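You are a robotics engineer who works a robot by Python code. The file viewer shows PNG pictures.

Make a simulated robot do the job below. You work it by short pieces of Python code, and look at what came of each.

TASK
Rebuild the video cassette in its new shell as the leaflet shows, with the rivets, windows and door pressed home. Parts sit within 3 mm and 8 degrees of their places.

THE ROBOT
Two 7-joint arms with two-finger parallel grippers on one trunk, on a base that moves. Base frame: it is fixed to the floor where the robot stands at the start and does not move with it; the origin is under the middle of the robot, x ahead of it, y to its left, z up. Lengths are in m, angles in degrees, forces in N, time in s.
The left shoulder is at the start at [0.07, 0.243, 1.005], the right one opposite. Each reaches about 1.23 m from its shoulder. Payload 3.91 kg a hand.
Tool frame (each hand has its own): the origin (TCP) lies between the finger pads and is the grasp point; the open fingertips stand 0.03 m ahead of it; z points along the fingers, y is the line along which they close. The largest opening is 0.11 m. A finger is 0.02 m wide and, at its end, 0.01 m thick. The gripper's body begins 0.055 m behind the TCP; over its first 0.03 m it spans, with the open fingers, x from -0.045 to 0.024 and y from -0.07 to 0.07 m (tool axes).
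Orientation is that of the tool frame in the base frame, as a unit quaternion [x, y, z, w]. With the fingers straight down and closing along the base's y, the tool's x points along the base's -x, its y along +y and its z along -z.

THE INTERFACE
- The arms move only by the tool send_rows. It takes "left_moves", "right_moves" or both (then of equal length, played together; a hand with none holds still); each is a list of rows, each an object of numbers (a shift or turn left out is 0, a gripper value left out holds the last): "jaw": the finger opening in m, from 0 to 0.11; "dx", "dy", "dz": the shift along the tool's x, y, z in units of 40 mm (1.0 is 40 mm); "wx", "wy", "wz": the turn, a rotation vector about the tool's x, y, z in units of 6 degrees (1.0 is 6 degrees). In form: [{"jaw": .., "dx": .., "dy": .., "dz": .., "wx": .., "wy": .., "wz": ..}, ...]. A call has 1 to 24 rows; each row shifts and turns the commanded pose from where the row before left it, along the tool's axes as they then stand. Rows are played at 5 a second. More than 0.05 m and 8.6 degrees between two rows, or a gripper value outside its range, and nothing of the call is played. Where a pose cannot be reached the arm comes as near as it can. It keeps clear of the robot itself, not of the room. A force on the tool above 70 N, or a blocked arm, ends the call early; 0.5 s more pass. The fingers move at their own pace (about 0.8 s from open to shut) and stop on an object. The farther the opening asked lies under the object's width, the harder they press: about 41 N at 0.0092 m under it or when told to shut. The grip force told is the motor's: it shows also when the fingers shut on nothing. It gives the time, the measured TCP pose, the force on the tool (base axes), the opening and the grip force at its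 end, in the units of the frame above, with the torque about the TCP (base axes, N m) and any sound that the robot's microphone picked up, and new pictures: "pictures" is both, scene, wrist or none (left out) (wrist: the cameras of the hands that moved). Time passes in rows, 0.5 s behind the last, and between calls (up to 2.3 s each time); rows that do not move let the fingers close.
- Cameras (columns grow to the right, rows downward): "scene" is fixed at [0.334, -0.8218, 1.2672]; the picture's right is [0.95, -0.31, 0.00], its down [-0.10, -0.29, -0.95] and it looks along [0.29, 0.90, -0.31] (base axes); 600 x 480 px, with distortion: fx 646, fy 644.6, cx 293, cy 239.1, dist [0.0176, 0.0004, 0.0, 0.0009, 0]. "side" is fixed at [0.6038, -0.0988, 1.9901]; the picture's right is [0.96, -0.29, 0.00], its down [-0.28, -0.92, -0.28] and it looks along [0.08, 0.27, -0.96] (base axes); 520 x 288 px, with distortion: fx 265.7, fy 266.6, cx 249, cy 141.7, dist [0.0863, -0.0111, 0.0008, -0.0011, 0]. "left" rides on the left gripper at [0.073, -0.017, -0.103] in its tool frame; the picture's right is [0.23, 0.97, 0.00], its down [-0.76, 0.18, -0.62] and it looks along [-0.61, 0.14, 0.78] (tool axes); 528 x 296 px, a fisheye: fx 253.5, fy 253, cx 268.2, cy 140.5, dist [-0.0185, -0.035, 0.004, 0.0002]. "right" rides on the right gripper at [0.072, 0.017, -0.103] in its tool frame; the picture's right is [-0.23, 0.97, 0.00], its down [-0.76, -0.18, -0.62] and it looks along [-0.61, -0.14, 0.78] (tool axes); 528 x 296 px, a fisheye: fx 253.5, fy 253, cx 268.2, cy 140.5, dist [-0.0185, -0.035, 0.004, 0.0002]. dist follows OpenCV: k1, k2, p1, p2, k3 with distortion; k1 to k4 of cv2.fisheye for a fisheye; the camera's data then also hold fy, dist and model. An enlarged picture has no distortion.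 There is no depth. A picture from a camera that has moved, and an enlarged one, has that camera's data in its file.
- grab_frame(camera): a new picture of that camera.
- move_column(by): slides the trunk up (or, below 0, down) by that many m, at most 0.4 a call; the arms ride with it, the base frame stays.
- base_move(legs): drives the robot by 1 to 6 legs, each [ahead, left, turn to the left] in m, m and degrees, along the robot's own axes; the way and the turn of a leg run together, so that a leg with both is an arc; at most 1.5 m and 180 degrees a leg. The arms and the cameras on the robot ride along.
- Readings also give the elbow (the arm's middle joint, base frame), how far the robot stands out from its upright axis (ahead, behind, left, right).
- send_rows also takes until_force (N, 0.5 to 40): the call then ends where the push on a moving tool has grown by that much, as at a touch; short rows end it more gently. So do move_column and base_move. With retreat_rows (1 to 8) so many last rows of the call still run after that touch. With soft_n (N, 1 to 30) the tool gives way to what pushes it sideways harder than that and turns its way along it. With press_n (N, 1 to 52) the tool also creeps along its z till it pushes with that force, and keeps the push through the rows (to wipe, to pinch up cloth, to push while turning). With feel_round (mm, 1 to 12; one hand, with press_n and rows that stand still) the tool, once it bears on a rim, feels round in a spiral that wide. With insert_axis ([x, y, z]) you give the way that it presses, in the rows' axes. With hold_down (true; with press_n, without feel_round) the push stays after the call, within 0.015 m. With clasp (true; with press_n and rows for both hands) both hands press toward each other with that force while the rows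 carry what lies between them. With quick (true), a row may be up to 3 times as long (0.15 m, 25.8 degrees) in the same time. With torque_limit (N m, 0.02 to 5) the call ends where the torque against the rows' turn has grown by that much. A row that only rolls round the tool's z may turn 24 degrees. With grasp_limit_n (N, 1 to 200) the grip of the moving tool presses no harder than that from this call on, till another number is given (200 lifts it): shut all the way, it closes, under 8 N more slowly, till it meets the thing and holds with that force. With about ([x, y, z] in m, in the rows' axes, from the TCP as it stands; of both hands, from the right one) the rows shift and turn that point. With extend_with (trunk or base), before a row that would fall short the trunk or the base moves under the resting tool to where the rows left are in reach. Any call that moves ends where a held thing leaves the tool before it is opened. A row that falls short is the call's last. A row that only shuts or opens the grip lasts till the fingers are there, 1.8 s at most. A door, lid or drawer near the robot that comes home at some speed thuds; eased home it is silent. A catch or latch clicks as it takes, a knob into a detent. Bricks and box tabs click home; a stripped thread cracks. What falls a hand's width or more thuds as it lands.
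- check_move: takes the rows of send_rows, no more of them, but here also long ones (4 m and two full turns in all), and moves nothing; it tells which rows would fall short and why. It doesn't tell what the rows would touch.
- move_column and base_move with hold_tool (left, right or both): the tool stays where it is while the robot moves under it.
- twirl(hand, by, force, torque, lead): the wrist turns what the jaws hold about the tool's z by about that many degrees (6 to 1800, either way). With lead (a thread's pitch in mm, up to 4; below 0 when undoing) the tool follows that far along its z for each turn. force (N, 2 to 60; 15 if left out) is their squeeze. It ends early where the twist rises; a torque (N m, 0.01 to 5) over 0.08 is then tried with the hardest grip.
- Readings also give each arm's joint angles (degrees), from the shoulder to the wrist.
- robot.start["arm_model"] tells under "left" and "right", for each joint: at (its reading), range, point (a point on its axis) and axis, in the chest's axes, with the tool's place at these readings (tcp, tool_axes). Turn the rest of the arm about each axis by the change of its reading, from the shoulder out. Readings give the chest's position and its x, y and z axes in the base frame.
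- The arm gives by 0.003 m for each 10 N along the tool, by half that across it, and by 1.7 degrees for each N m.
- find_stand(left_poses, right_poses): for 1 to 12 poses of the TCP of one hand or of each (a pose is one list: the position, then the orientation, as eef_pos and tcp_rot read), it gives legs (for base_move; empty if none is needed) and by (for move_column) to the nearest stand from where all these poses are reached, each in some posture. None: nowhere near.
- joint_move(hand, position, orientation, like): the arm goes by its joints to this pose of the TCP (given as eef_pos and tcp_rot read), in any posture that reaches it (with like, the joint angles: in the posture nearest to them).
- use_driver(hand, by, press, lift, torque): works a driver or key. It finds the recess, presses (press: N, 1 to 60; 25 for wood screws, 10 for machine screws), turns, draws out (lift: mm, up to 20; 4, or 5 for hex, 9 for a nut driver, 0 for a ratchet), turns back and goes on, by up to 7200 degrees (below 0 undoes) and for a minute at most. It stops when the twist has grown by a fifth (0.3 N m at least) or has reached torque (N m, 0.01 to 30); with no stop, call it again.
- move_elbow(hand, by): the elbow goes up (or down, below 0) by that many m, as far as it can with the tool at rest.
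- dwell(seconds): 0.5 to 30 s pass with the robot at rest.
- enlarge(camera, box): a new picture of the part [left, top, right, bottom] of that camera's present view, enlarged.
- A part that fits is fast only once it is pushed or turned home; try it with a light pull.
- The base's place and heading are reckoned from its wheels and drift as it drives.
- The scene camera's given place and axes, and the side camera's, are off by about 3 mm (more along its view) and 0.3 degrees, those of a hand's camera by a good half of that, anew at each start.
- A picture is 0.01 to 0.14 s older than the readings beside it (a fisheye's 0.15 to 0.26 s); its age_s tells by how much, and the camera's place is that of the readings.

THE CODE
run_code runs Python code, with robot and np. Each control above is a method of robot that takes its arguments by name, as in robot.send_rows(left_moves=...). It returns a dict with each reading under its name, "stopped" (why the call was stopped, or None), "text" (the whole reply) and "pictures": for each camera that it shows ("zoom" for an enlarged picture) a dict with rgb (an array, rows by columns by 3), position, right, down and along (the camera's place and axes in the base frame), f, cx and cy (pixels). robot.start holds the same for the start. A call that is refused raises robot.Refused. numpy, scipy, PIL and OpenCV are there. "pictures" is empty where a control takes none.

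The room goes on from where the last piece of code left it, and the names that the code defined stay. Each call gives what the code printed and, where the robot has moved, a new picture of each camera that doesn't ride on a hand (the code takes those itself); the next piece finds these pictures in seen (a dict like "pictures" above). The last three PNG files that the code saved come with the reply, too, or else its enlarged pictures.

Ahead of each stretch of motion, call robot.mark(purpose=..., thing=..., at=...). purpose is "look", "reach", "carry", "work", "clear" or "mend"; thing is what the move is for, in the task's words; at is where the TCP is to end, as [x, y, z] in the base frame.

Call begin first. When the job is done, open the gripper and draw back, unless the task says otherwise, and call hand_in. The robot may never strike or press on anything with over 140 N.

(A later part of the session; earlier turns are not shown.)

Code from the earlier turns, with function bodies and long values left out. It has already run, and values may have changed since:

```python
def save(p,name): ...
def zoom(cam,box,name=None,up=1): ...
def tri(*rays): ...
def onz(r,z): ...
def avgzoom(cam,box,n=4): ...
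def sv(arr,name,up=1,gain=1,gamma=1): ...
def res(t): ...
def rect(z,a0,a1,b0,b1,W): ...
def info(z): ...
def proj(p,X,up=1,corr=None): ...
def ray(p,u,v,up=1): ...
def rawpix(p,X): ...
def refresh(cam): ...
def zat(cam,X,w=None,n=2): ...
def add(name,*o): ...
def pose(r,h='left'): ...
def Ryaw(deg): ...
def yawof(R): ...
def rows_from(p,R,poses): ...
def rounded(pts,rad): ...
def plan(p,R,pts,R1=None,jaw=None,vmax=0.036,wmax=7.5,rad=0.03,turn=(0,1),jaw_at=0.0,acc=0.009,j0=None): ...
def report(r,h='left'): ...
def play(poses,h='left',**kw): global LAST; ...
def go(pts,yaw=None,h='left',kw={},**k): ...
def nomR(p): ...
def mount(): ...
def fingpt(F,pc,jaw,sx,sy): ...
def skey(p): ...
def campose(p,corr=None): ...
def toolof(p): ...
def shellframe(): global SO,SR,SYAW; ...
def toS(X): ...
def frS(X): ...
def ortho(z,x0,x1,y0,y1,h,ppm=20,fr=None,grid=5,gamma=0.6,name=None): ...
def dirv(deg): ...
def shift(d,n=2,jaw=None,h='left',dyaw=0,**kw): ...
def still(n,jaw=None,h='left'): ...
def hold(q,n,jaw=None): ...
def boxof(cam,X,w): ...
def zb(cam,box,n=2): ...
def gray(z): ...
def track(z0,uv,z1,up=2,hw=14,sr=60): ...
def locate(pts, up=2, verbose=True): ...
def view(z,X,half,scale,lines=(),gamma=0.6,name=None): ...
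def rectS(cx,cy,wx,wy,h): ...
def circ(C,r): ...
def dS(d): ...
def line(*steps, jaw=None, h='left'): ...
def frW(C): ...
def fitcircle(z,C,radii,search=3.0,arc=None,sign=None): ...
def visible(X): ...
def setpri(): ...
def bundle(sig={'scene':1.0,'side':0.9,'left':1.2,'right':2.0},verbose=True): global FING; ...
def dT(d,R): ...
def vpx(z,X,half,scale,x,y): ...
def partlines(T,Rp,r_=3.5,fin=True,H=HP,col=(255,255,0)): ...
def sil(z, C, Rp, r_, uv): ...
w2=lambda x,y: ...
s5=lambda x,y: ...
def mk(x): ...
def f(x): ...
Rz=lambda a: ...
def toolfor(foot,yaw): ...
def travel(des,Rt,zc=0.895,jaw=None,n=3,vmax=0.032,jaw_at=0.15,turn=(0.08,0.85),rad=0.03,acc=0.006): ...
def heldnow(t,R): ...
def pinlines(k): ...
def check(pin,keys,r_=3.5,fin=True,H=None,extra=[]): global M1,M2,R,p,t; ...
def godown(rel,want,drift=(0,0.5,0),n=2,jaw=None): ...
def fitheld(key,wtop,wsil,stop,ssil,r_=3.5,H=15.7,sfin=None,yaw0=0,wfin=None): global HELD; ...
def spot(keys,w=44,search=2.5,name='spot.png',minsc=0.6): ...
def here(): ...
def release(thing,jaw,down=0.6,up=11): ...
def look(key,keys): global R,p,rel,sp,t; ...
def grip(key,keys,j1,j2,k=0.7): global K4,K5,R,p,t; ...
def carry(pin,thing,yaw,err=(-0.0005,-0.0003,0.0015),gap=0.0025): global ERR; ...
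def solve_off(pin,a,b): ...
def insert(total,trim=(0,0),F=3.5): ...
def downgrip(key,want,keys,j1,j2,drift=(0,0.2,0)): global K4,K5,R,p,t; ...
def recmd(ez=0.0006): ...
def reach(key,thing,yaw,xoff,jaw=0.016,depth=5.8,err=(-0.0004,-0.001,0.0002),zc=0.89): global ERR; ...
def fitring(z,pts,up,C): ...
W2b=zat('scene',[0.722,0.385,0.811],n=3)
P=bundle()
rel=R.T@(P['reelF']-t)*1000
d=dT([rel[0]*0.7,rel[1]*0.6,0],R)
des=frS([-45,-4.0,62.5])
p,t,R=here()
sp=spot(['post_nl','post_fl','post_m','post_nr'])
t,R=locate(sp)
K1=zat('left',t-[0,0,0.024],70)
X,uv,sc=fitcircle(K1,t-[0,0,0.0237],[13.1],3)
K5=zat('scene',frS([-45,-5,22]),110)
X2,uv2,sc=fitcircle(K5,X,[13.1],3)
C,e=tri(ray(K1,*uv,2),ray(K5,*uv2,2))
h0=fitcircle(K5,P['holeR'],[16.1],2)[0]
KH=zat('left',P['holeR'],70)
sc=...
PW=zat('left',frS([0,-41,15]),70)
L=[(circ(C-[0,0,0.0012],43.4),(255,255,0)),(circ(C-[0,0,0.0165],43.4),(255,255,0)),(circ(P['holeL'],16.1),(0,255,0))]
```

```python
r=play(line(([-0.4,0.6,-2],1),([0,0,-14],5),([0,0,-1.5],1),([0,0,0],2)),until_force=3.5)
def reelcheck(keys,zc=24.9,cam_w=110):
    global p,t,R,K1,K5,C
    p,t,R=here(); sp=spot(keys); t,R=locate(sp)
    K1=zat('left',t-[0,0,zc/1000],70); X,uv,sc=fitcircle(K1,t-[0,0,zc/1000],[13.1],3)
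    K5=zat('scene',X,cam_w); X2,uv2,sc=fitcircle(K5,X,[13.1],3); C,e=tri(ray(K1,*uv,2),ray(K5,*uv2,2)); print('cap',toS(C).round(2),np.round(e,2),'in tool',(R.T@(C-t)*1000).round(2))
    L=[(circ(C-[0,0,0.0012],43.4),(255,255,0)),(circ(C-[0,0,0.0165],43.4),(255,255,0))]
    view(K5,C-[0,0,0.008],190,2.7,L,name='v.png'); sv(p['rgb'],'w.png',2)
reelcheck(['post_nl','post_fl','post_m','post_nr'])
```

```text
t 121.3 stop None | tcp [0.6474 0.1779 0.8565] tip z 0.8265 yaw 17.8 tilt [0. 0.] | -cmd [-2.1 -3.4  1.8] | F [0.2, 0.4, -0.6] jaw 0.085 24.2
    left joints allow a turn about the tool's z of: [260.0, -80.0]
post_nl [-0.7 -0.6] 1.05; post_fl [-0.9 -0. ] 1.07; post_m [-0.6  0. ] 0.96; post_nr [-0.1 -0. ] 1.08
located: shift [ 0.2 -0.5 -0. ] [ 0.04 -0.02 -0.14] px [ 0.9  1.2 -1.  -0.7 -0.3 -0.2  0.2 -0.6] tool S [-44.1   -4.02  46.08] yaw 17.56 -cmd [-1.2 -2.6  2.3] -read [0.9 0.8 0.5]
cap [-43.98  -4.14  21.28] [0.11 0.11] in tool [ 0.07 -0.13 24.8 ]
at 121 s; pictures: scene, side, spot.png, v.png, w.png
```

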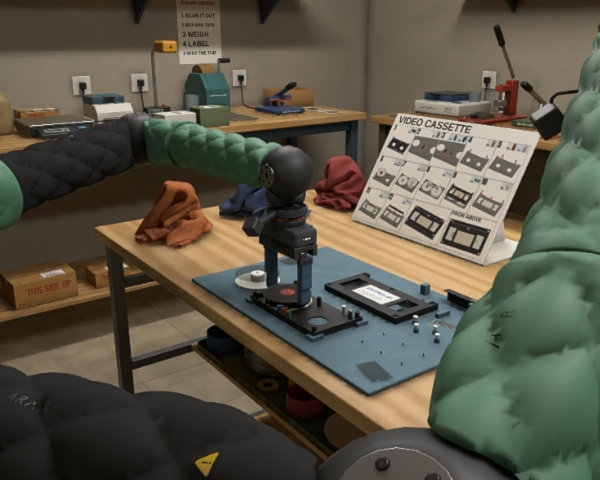

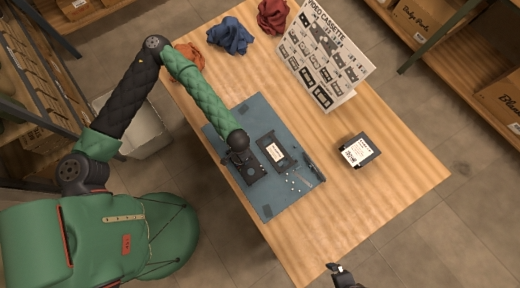

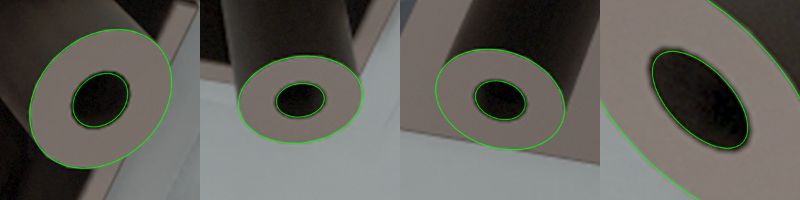

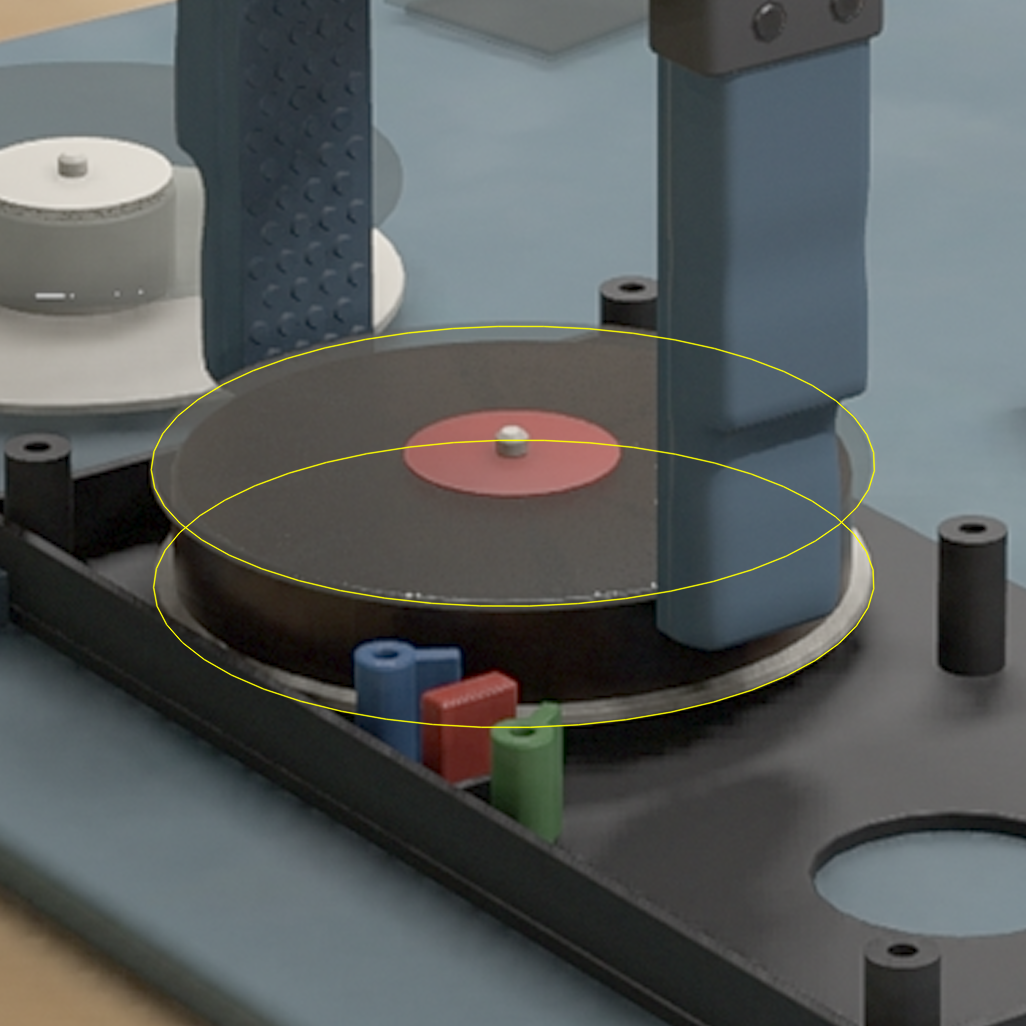

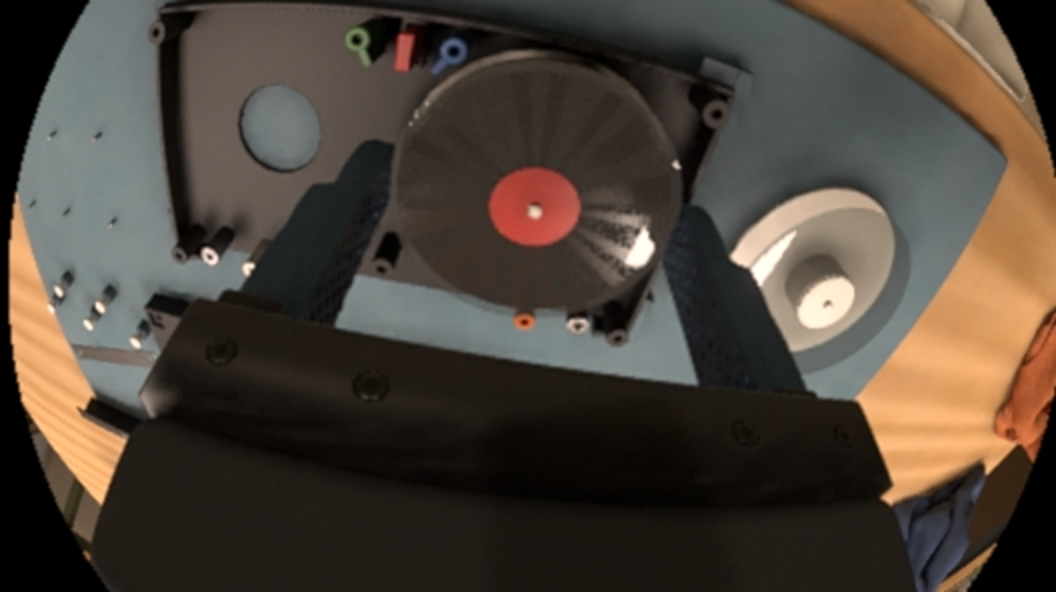

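```python
r=play(line(([-0.8,-0.7,-0.8],1),([0,0,-1],1),([0,0,-3.6],4),([0,0,0],2)),until_force=3.5)
if r['stopped']: recmd()
reelcheck(['post_nl','post_fl','post_m','post_nr'])
```

```text
t 123.1 stop None | tcp [0.6472 0.179  0.8512] tip z 0.8212 yaw 17.8 tilt [0. 0.] | -cmd [-1.4 -2.9  1.9] | F [-0.6, 0.1, -0.3] jaw 0.085 24.5
    left joints allow a turn about the tool's z of: [260.0, -80.0]
post_nl [-0.8 -1.1] 1.07; post_fl [-1.5 -0.7] 1.09; post_m [-1.2 -0.1] 0.98; post_nr [-0.4  0.4] 1.07
located: shift [ 1.3 -0.5  0.8] [ 0.06 -0.02 -0.18] px [ 1.1  1.3 -1.  -0.6 -0.5 -0.3  0.1 -0.5] tool S [-45.7  -4.4  41.4] yaw 17.56 -cmd [-1.1 -1.8  3. ] -read [0.2 1.1 1.1]
cap [-45.57  -4.45  16.5 ] [0.1 0.1] in tool [-0.   -0.12 24.9 ]
at 123 s; pictures: scene, side, spot.png, v.png, w.png
```

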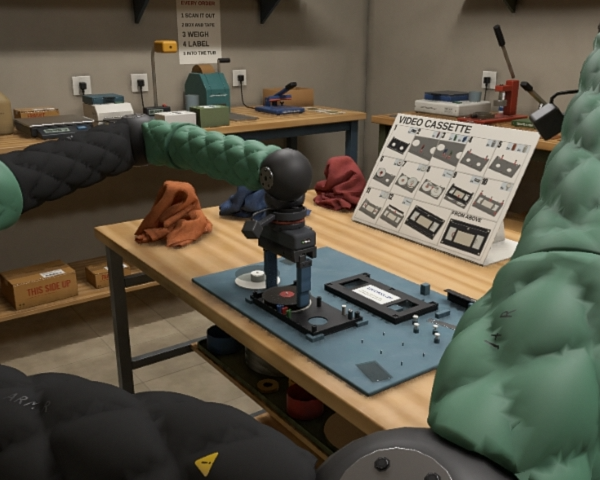

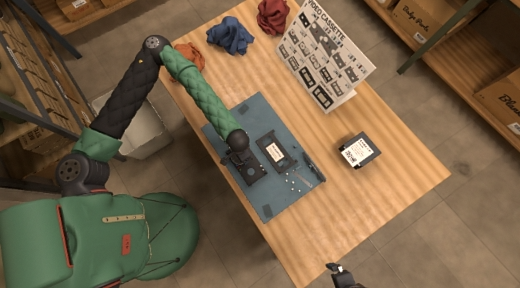

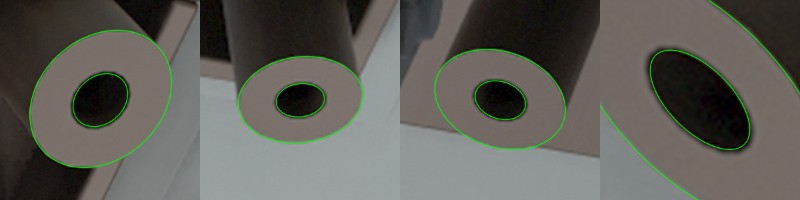

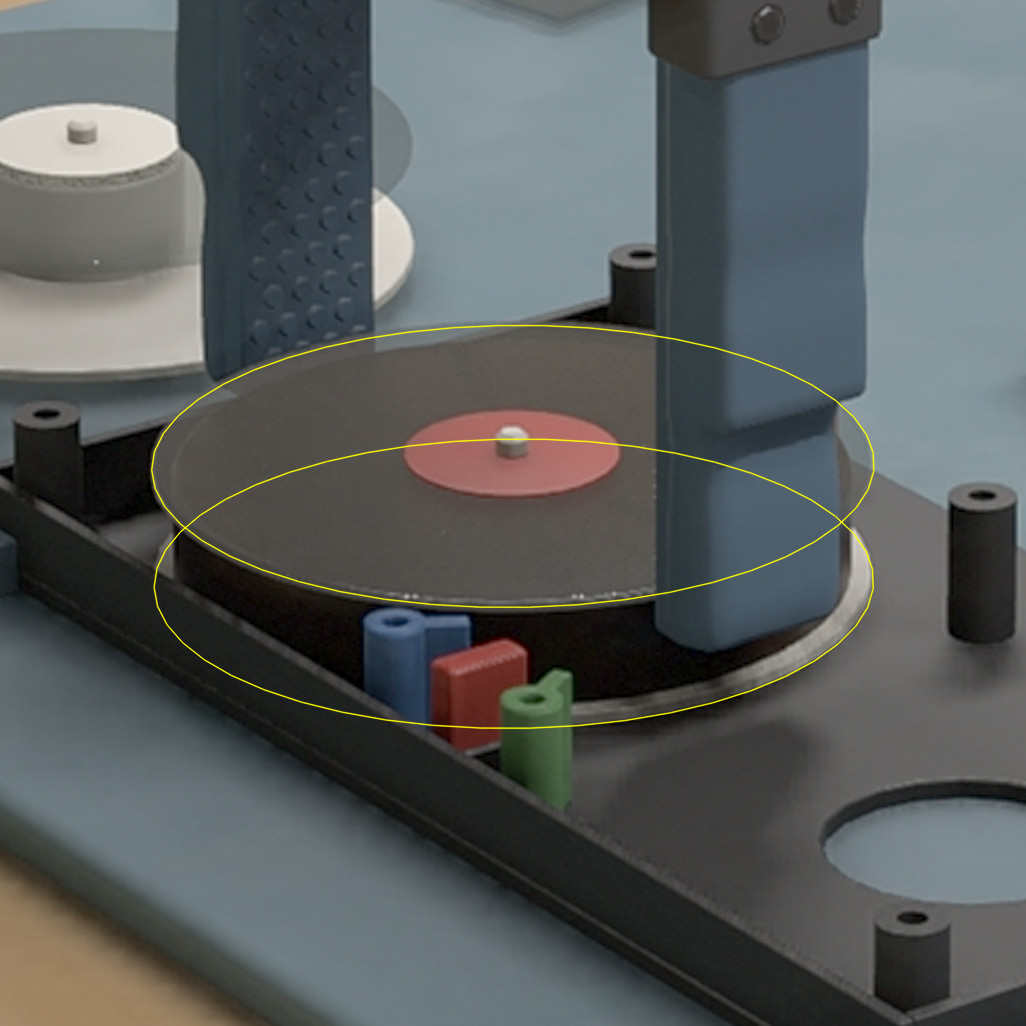

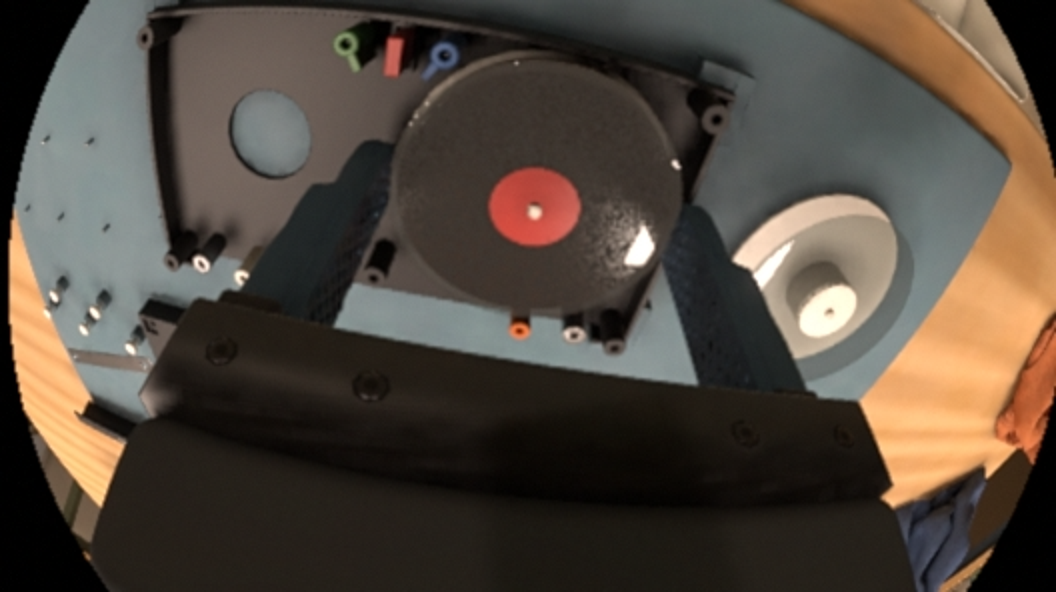

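```python
KE=zat('left',P['reelE'],60); Xe,uve,sc=fitcircle(KE,P['reelE']+[0,0,0.0006],[13.1],3,sign=[-1]); Xs,uvs,sc=fitcircle(W2b,P['reelE'],[13.1],3,sign=[-1]); x,e=tri(ray(KE,*uve,2),ray(W2b,*uvs,2)); print(x,e); P['reelE']=np.array([x[0],x[1],0.8271])
robot.mark(purpose='clear',thing='full reel',at=list(t+[0,0,0.03]))
r=play(line(([0.3,-0.4,-0.6],1),([0,0,0],1),([0,0,0],2,0.097),([0,0,5],1),([0,0,9],1)))
YE=SYAW-70; ERR=np.array([-0.0013,-0.0018,0.0018])
des=P['reelE']+[0,0,0.0298+0.005]
robot.mark(purpose='reach',thing='empty reel',at=list(des-[0,0,0.011]))
r=travel(des,YE,zc=0.885,jaw=0.102,jaw_at=0.2,turn=(0.08,0.9))
p,t,R=here(); sv(p['rgb'],'w.png',2)
K1=zat('left',P['reelE'],70); X,uv,sc=fitcircle(K1,P['reelE'],[13.1],3,sign=[-1]); view(K1,X,200,2,[(circ(X,13.1),(0,255,0))],name='k1.png')
t,R=locate([(K1,P['reelE'],*uv)]); rel=R.T@(P['reelE']-t)*1000; print(rel)
K5=zat('scene',frS([-45,-5,16]),120); X2,uv2,sc=fitcircle(K5,frS([-45,-5,16.2]),[13.1],3); print('full reel',toS(X2)); sv(K5['rgb'],'k5.png',2,gamma=0.7)
```

```text
[0.6259 0.2984 0.8273] [np.float64(0.3279033721095848), np.float64(0.32790337210973325)]
t 125.6 stop None | tcp [0.6466 0.1801 0.8634] tip z 0.8334 yaw 17.8 tilt [0. 0.] | -cmd [-1.7 -1.4  0.7] | F [0.0, 0.3, 0.1] jaw 0.0969 0.1
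    left joints allow a turn about the tool's z of: [260.0, -80.0]
t 129.3 stop None | tcp [0.6261 0.298  0.8616] tip z 0.8316 yaw -52.6 tilt [0. 0.] | -cmd [-1.1 -2.2  1.5] | F [-0.2, 0.0, -0.3] jaw 0.1017 0.0
    left joints allow a turn about the tool's z of: [180.0, -160.0]
located: shift [-1.   0.5  0.1] [ 0.02 -0.04  0.  ] px [ 0.  -0.3] tool S [-165.08   10.58   50.13] yaw -52.57 -cmd [-1.2 -1.7  0.9] -read [-0.1  0.5 -0.6]
[-0.0485 -0.1258 33.9365]
full reel [-45.4825  -4.6025  16.2   ]
at 129 s; pictures: scene, side, w.png, k1.png, k5.png
```

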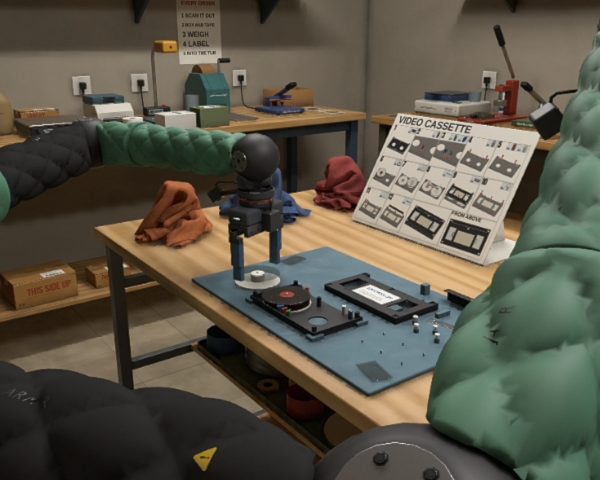

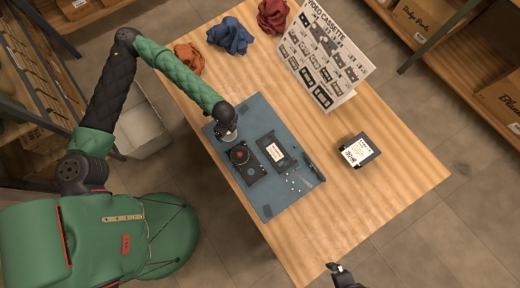

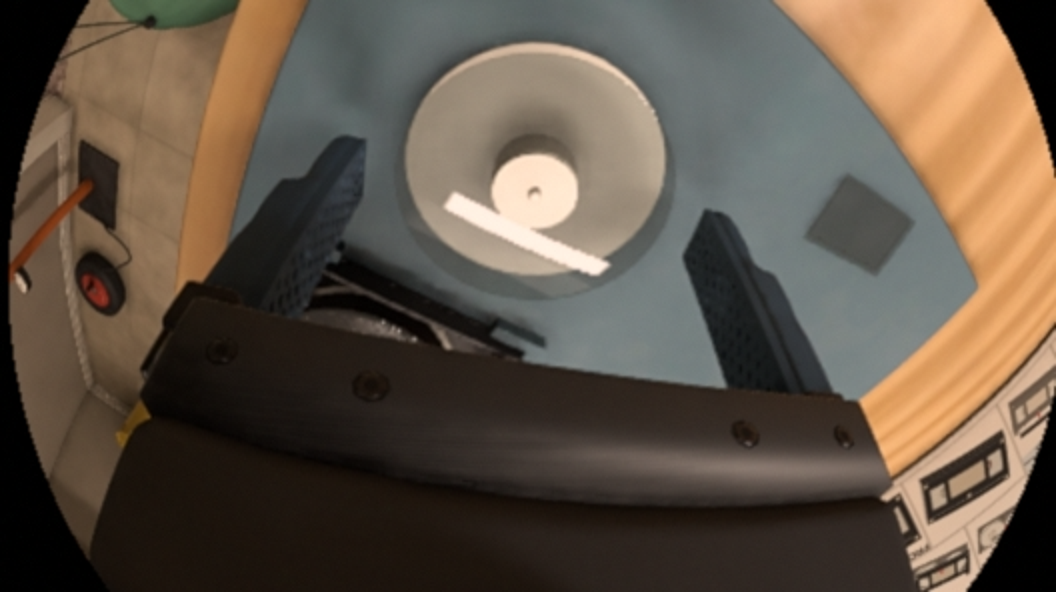

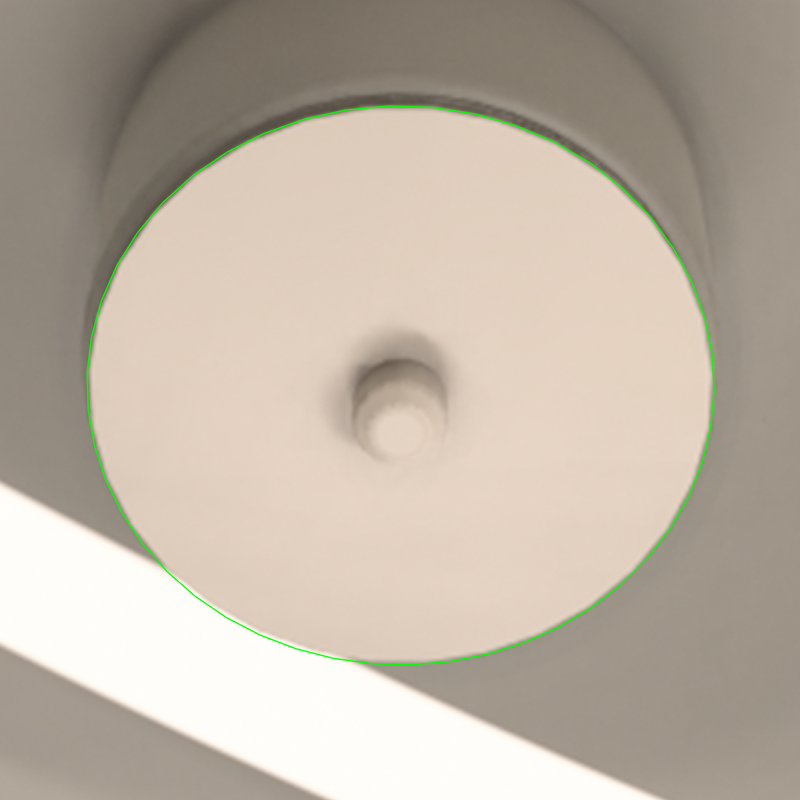

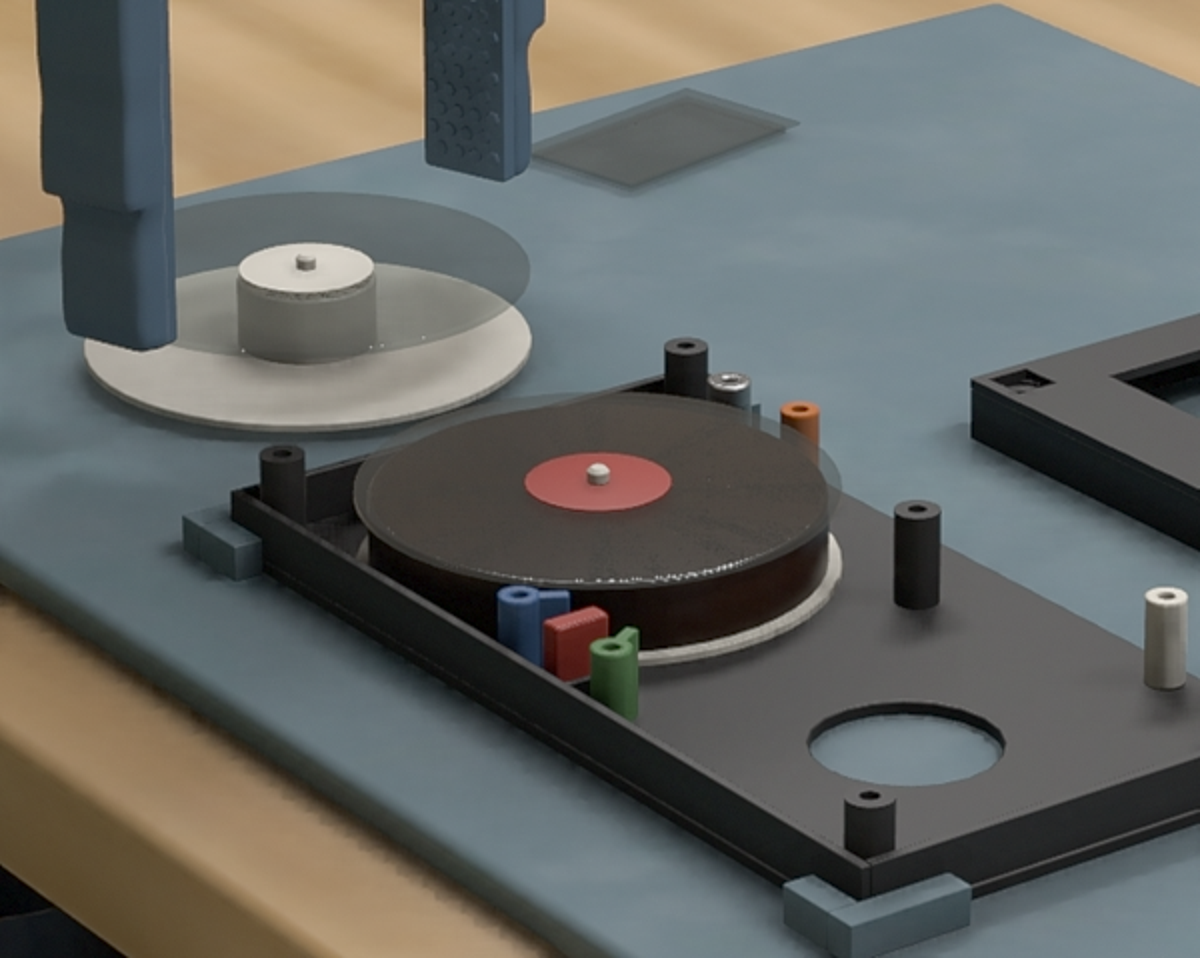

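```python
dz=-(rel[2]-24.3)
r=play(line(([0,0,-1.5],1),([0,0,(dz+1.5)*0.8],2),([0,0,(dz+1.5)*0.2],1,0.094),([0,0,0],1),([0,0,0],3,0.0805)))
p,t,R=here(); K1=zat('left',P['reelE'],70); X,uv,sc=fitcircle(K1,P['reelE'],[13.1],3,sign=[-1]); print((X-P['reelE'])*1000, R.T@(X-t)*1000)
K5=zat('scene',P['reelE'],120); sv(K5['rgb'],'k5.png',2,gamma=0.7)
```

```text
t 131.2 stop None | tcp [0.6258 0.2976 0.853 ] tip z 0.8230 yaw -52.6 tilt [-0.31 -0.1 ] | -cmd [-1.4 -2.6  2.5] | F [-0.3, -0.5, 1.4] jaw 0.0847 16.3
    left joints allow a turn about the tool's z of: [180.0, -160.0]
[ 0.2343 -0.7611  0.    ] [ 0.4252 -0.1478 25.3617]
at 131 s; pictures: scene, side, k5.png
```

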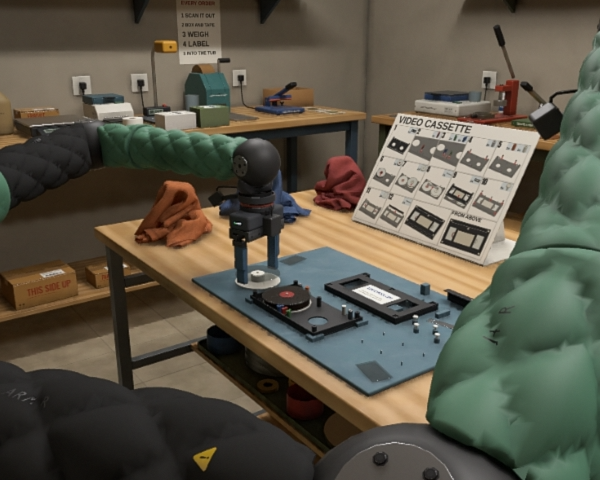

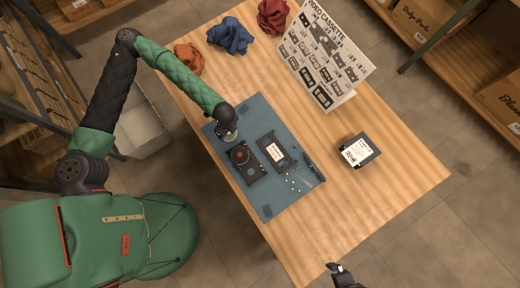

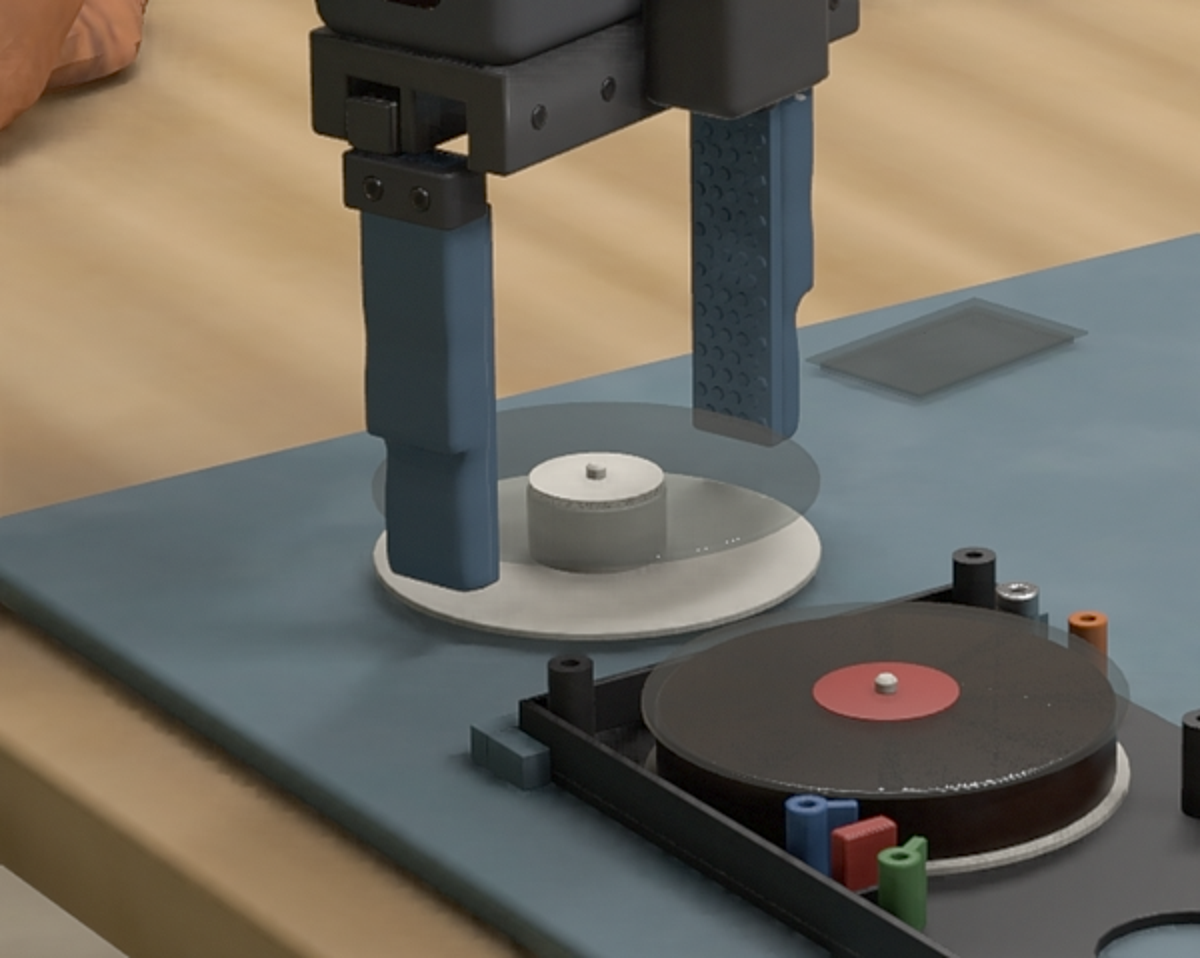

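```python
ERR=np.array([-0.0012,-0.002,0.0014])
des=frS([45,-4.2,63.5])
robot.mark(purpose='carry',thing='empty reel',at=list(frS([45,-5,41.5])))
r=travel(des,YE,zc=0.90,vmax=0.024,acc=0.004)
reelcheck(['post_nr','post_fr','post_m'],25.3)
```

```text
t 136.1 stop None | tcp [0.6751 0.0927 0.8727] tip z 0.8427 yaw -52.6 tilt [ 0.1  -0.05] | -cmd [-0.9 -3.  -0.3] | F [0.1, 1.0, -0.7] jaw 0.0847 16.4
    left joints allow a turn about the tool's z of: [190.0, -150.0]
post_nr [0.9 2.1] 0.31 REJ; post_fr [0.  0.4] 0.98; post_m [ 0.  -0.5] 0.87
located: shift [-1.5  0.1  0.1] [-0.02 -0.   -0.12] px [-1.9  0.4  1.4 -0.2] tool S [45.45 -4.16 63.63] yaw -52.7 -cmd [-1.  -2.4  1.5] -read [-0.2  0.5  1.8]
cap [44.89 -4.41 38.69] [0.08 0.08] in tool [ 0.62 -0.07 24.94]
at 136 s; pictures: scene, side, spot.png, v.png, w.png
```

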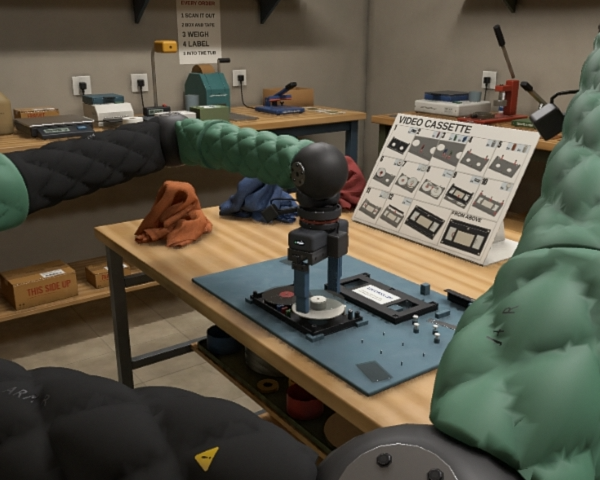

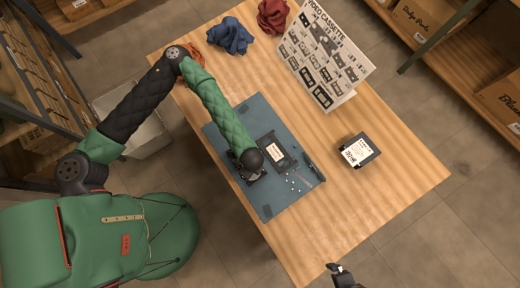

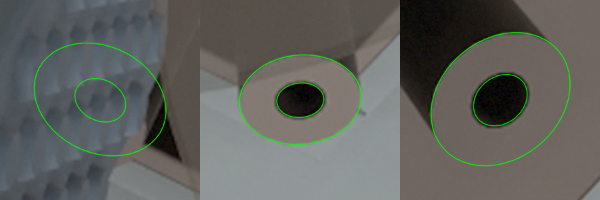

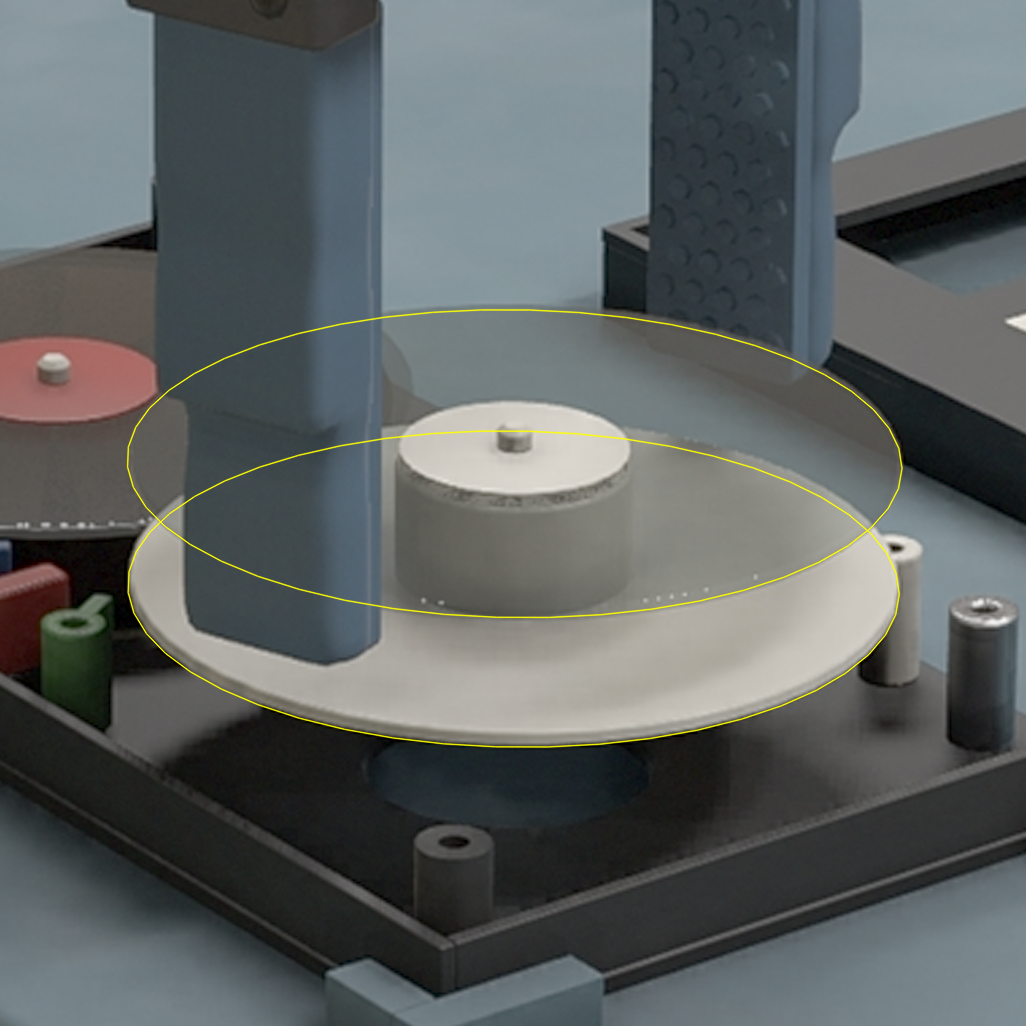

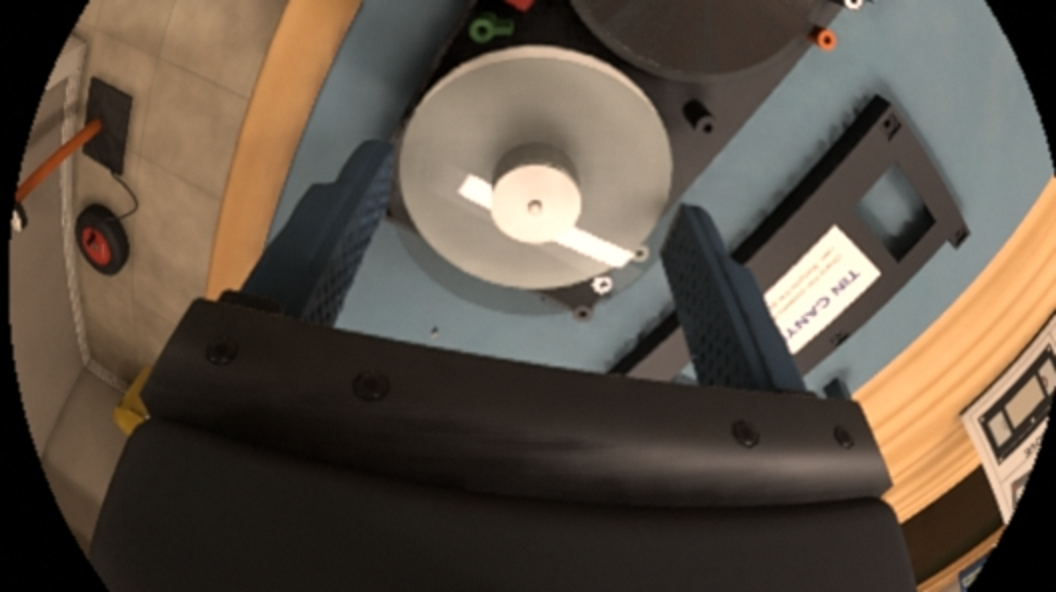

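```python
r=play(line(([0.2,0.4,-2],1),([0,0,-14],5),([0,0,-1.8],1),([0,0,0],2)),until_force=3.5)
if r['stopped']: recmd()
reelcheck(['post_fr','post_m'],25)
```

```text
t 138.0 stop None | tcp [0.6746 0.095  0.8561] tip z 0.8261 yaw -52.6 tilt [ 0.1  -0.05] | -cmd [-1.8 -0.6  0.9] | F [0.3, 0.8, -1.4] jaw 0.0847 16.9
    left joints allow a turn about the tool's z of: [190.0, -150.0]
post_fr [-0.2  0.8] 1.07; post_m [-0.4  0.5] 0.85
located: shift [-1.1 -0.1  0.2] [-0.03  0.01 -0.09] px [-1.  -0.5  0.7  0.6] tool S [44.85 -3.28 45.71] yaw -52.72 -cmd [-0.8 -1.5  1.4] -read [ 1.  -0.9  0.5]
cap [44.28 -3.58 20.72] [0.01 0.01] in tool [ 0.64 -0.12 24.99]
at 138 s; pictures: scene, side, spot.png, v.png, w.png
```

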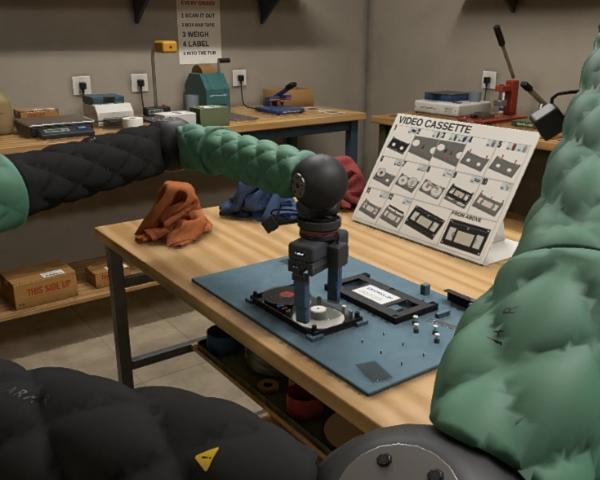

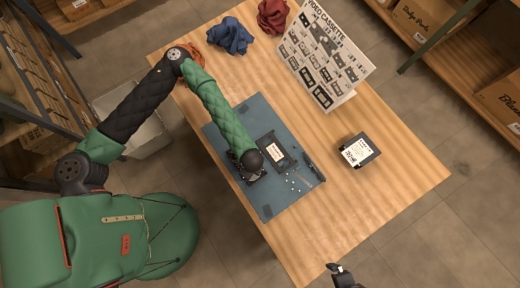

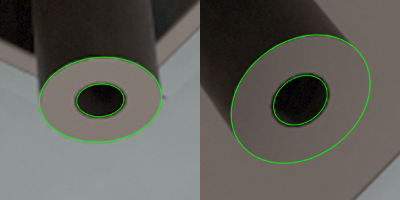

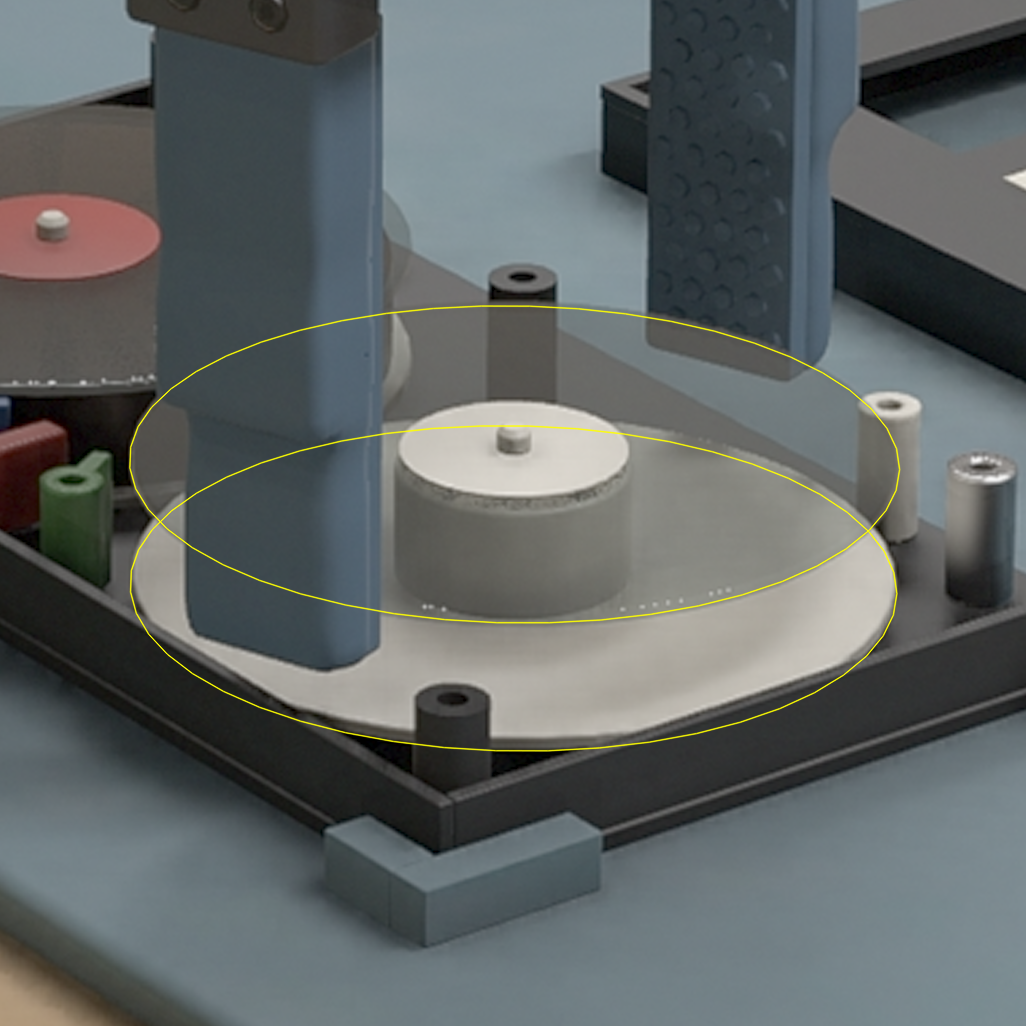

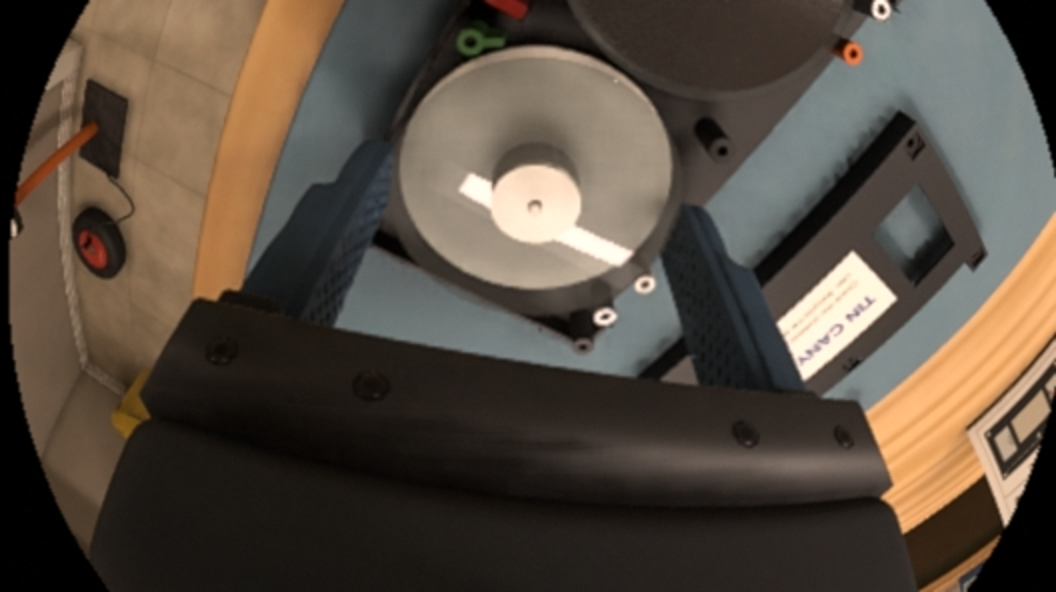

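```python
r=play(line(([0.2,-1.0,-0.6],1),([0,0,-0.8],1),([0,0,-3.2],4),([0,0,0],2)),until_force=3.5)
if r['stopped']: recmd()
reelcheck(['post_fr','post_m'],25)
```

```text
t 139.8 stop None | tcp [0.6754 0.0929 0.8513] tip z 0.8213 yaw -52.6 tilt [0.05 0.1 ] | -cmd [-0.1 -2.2  0.7] | F [0.2, 0.8, 0.0] jaw 0.0847 15.7
    left joints allow a turn about the tool's z of: [190.0, -150.0]
post_fr [-0.7  0.9] 1.10; post_m [-0.5 -0.1] 0.88
located: shift [-0.4  0.   1.1] [ 0.04  0.04 -0.06] px [-1.3  0.2  0.9  0. ] tool S [45.77 -4.04 41.49] yaw -52.72 -cmd [-0.4 -2.1  1.8] -read [-0.2  0.1  1.1]
cap [45.18 -4.36 16.51] [0.05 0.05] in tool [ 0.66 -0.16 24.98]
at 140 s; pictures: scene, side, spot.png, v.png, w.png
```

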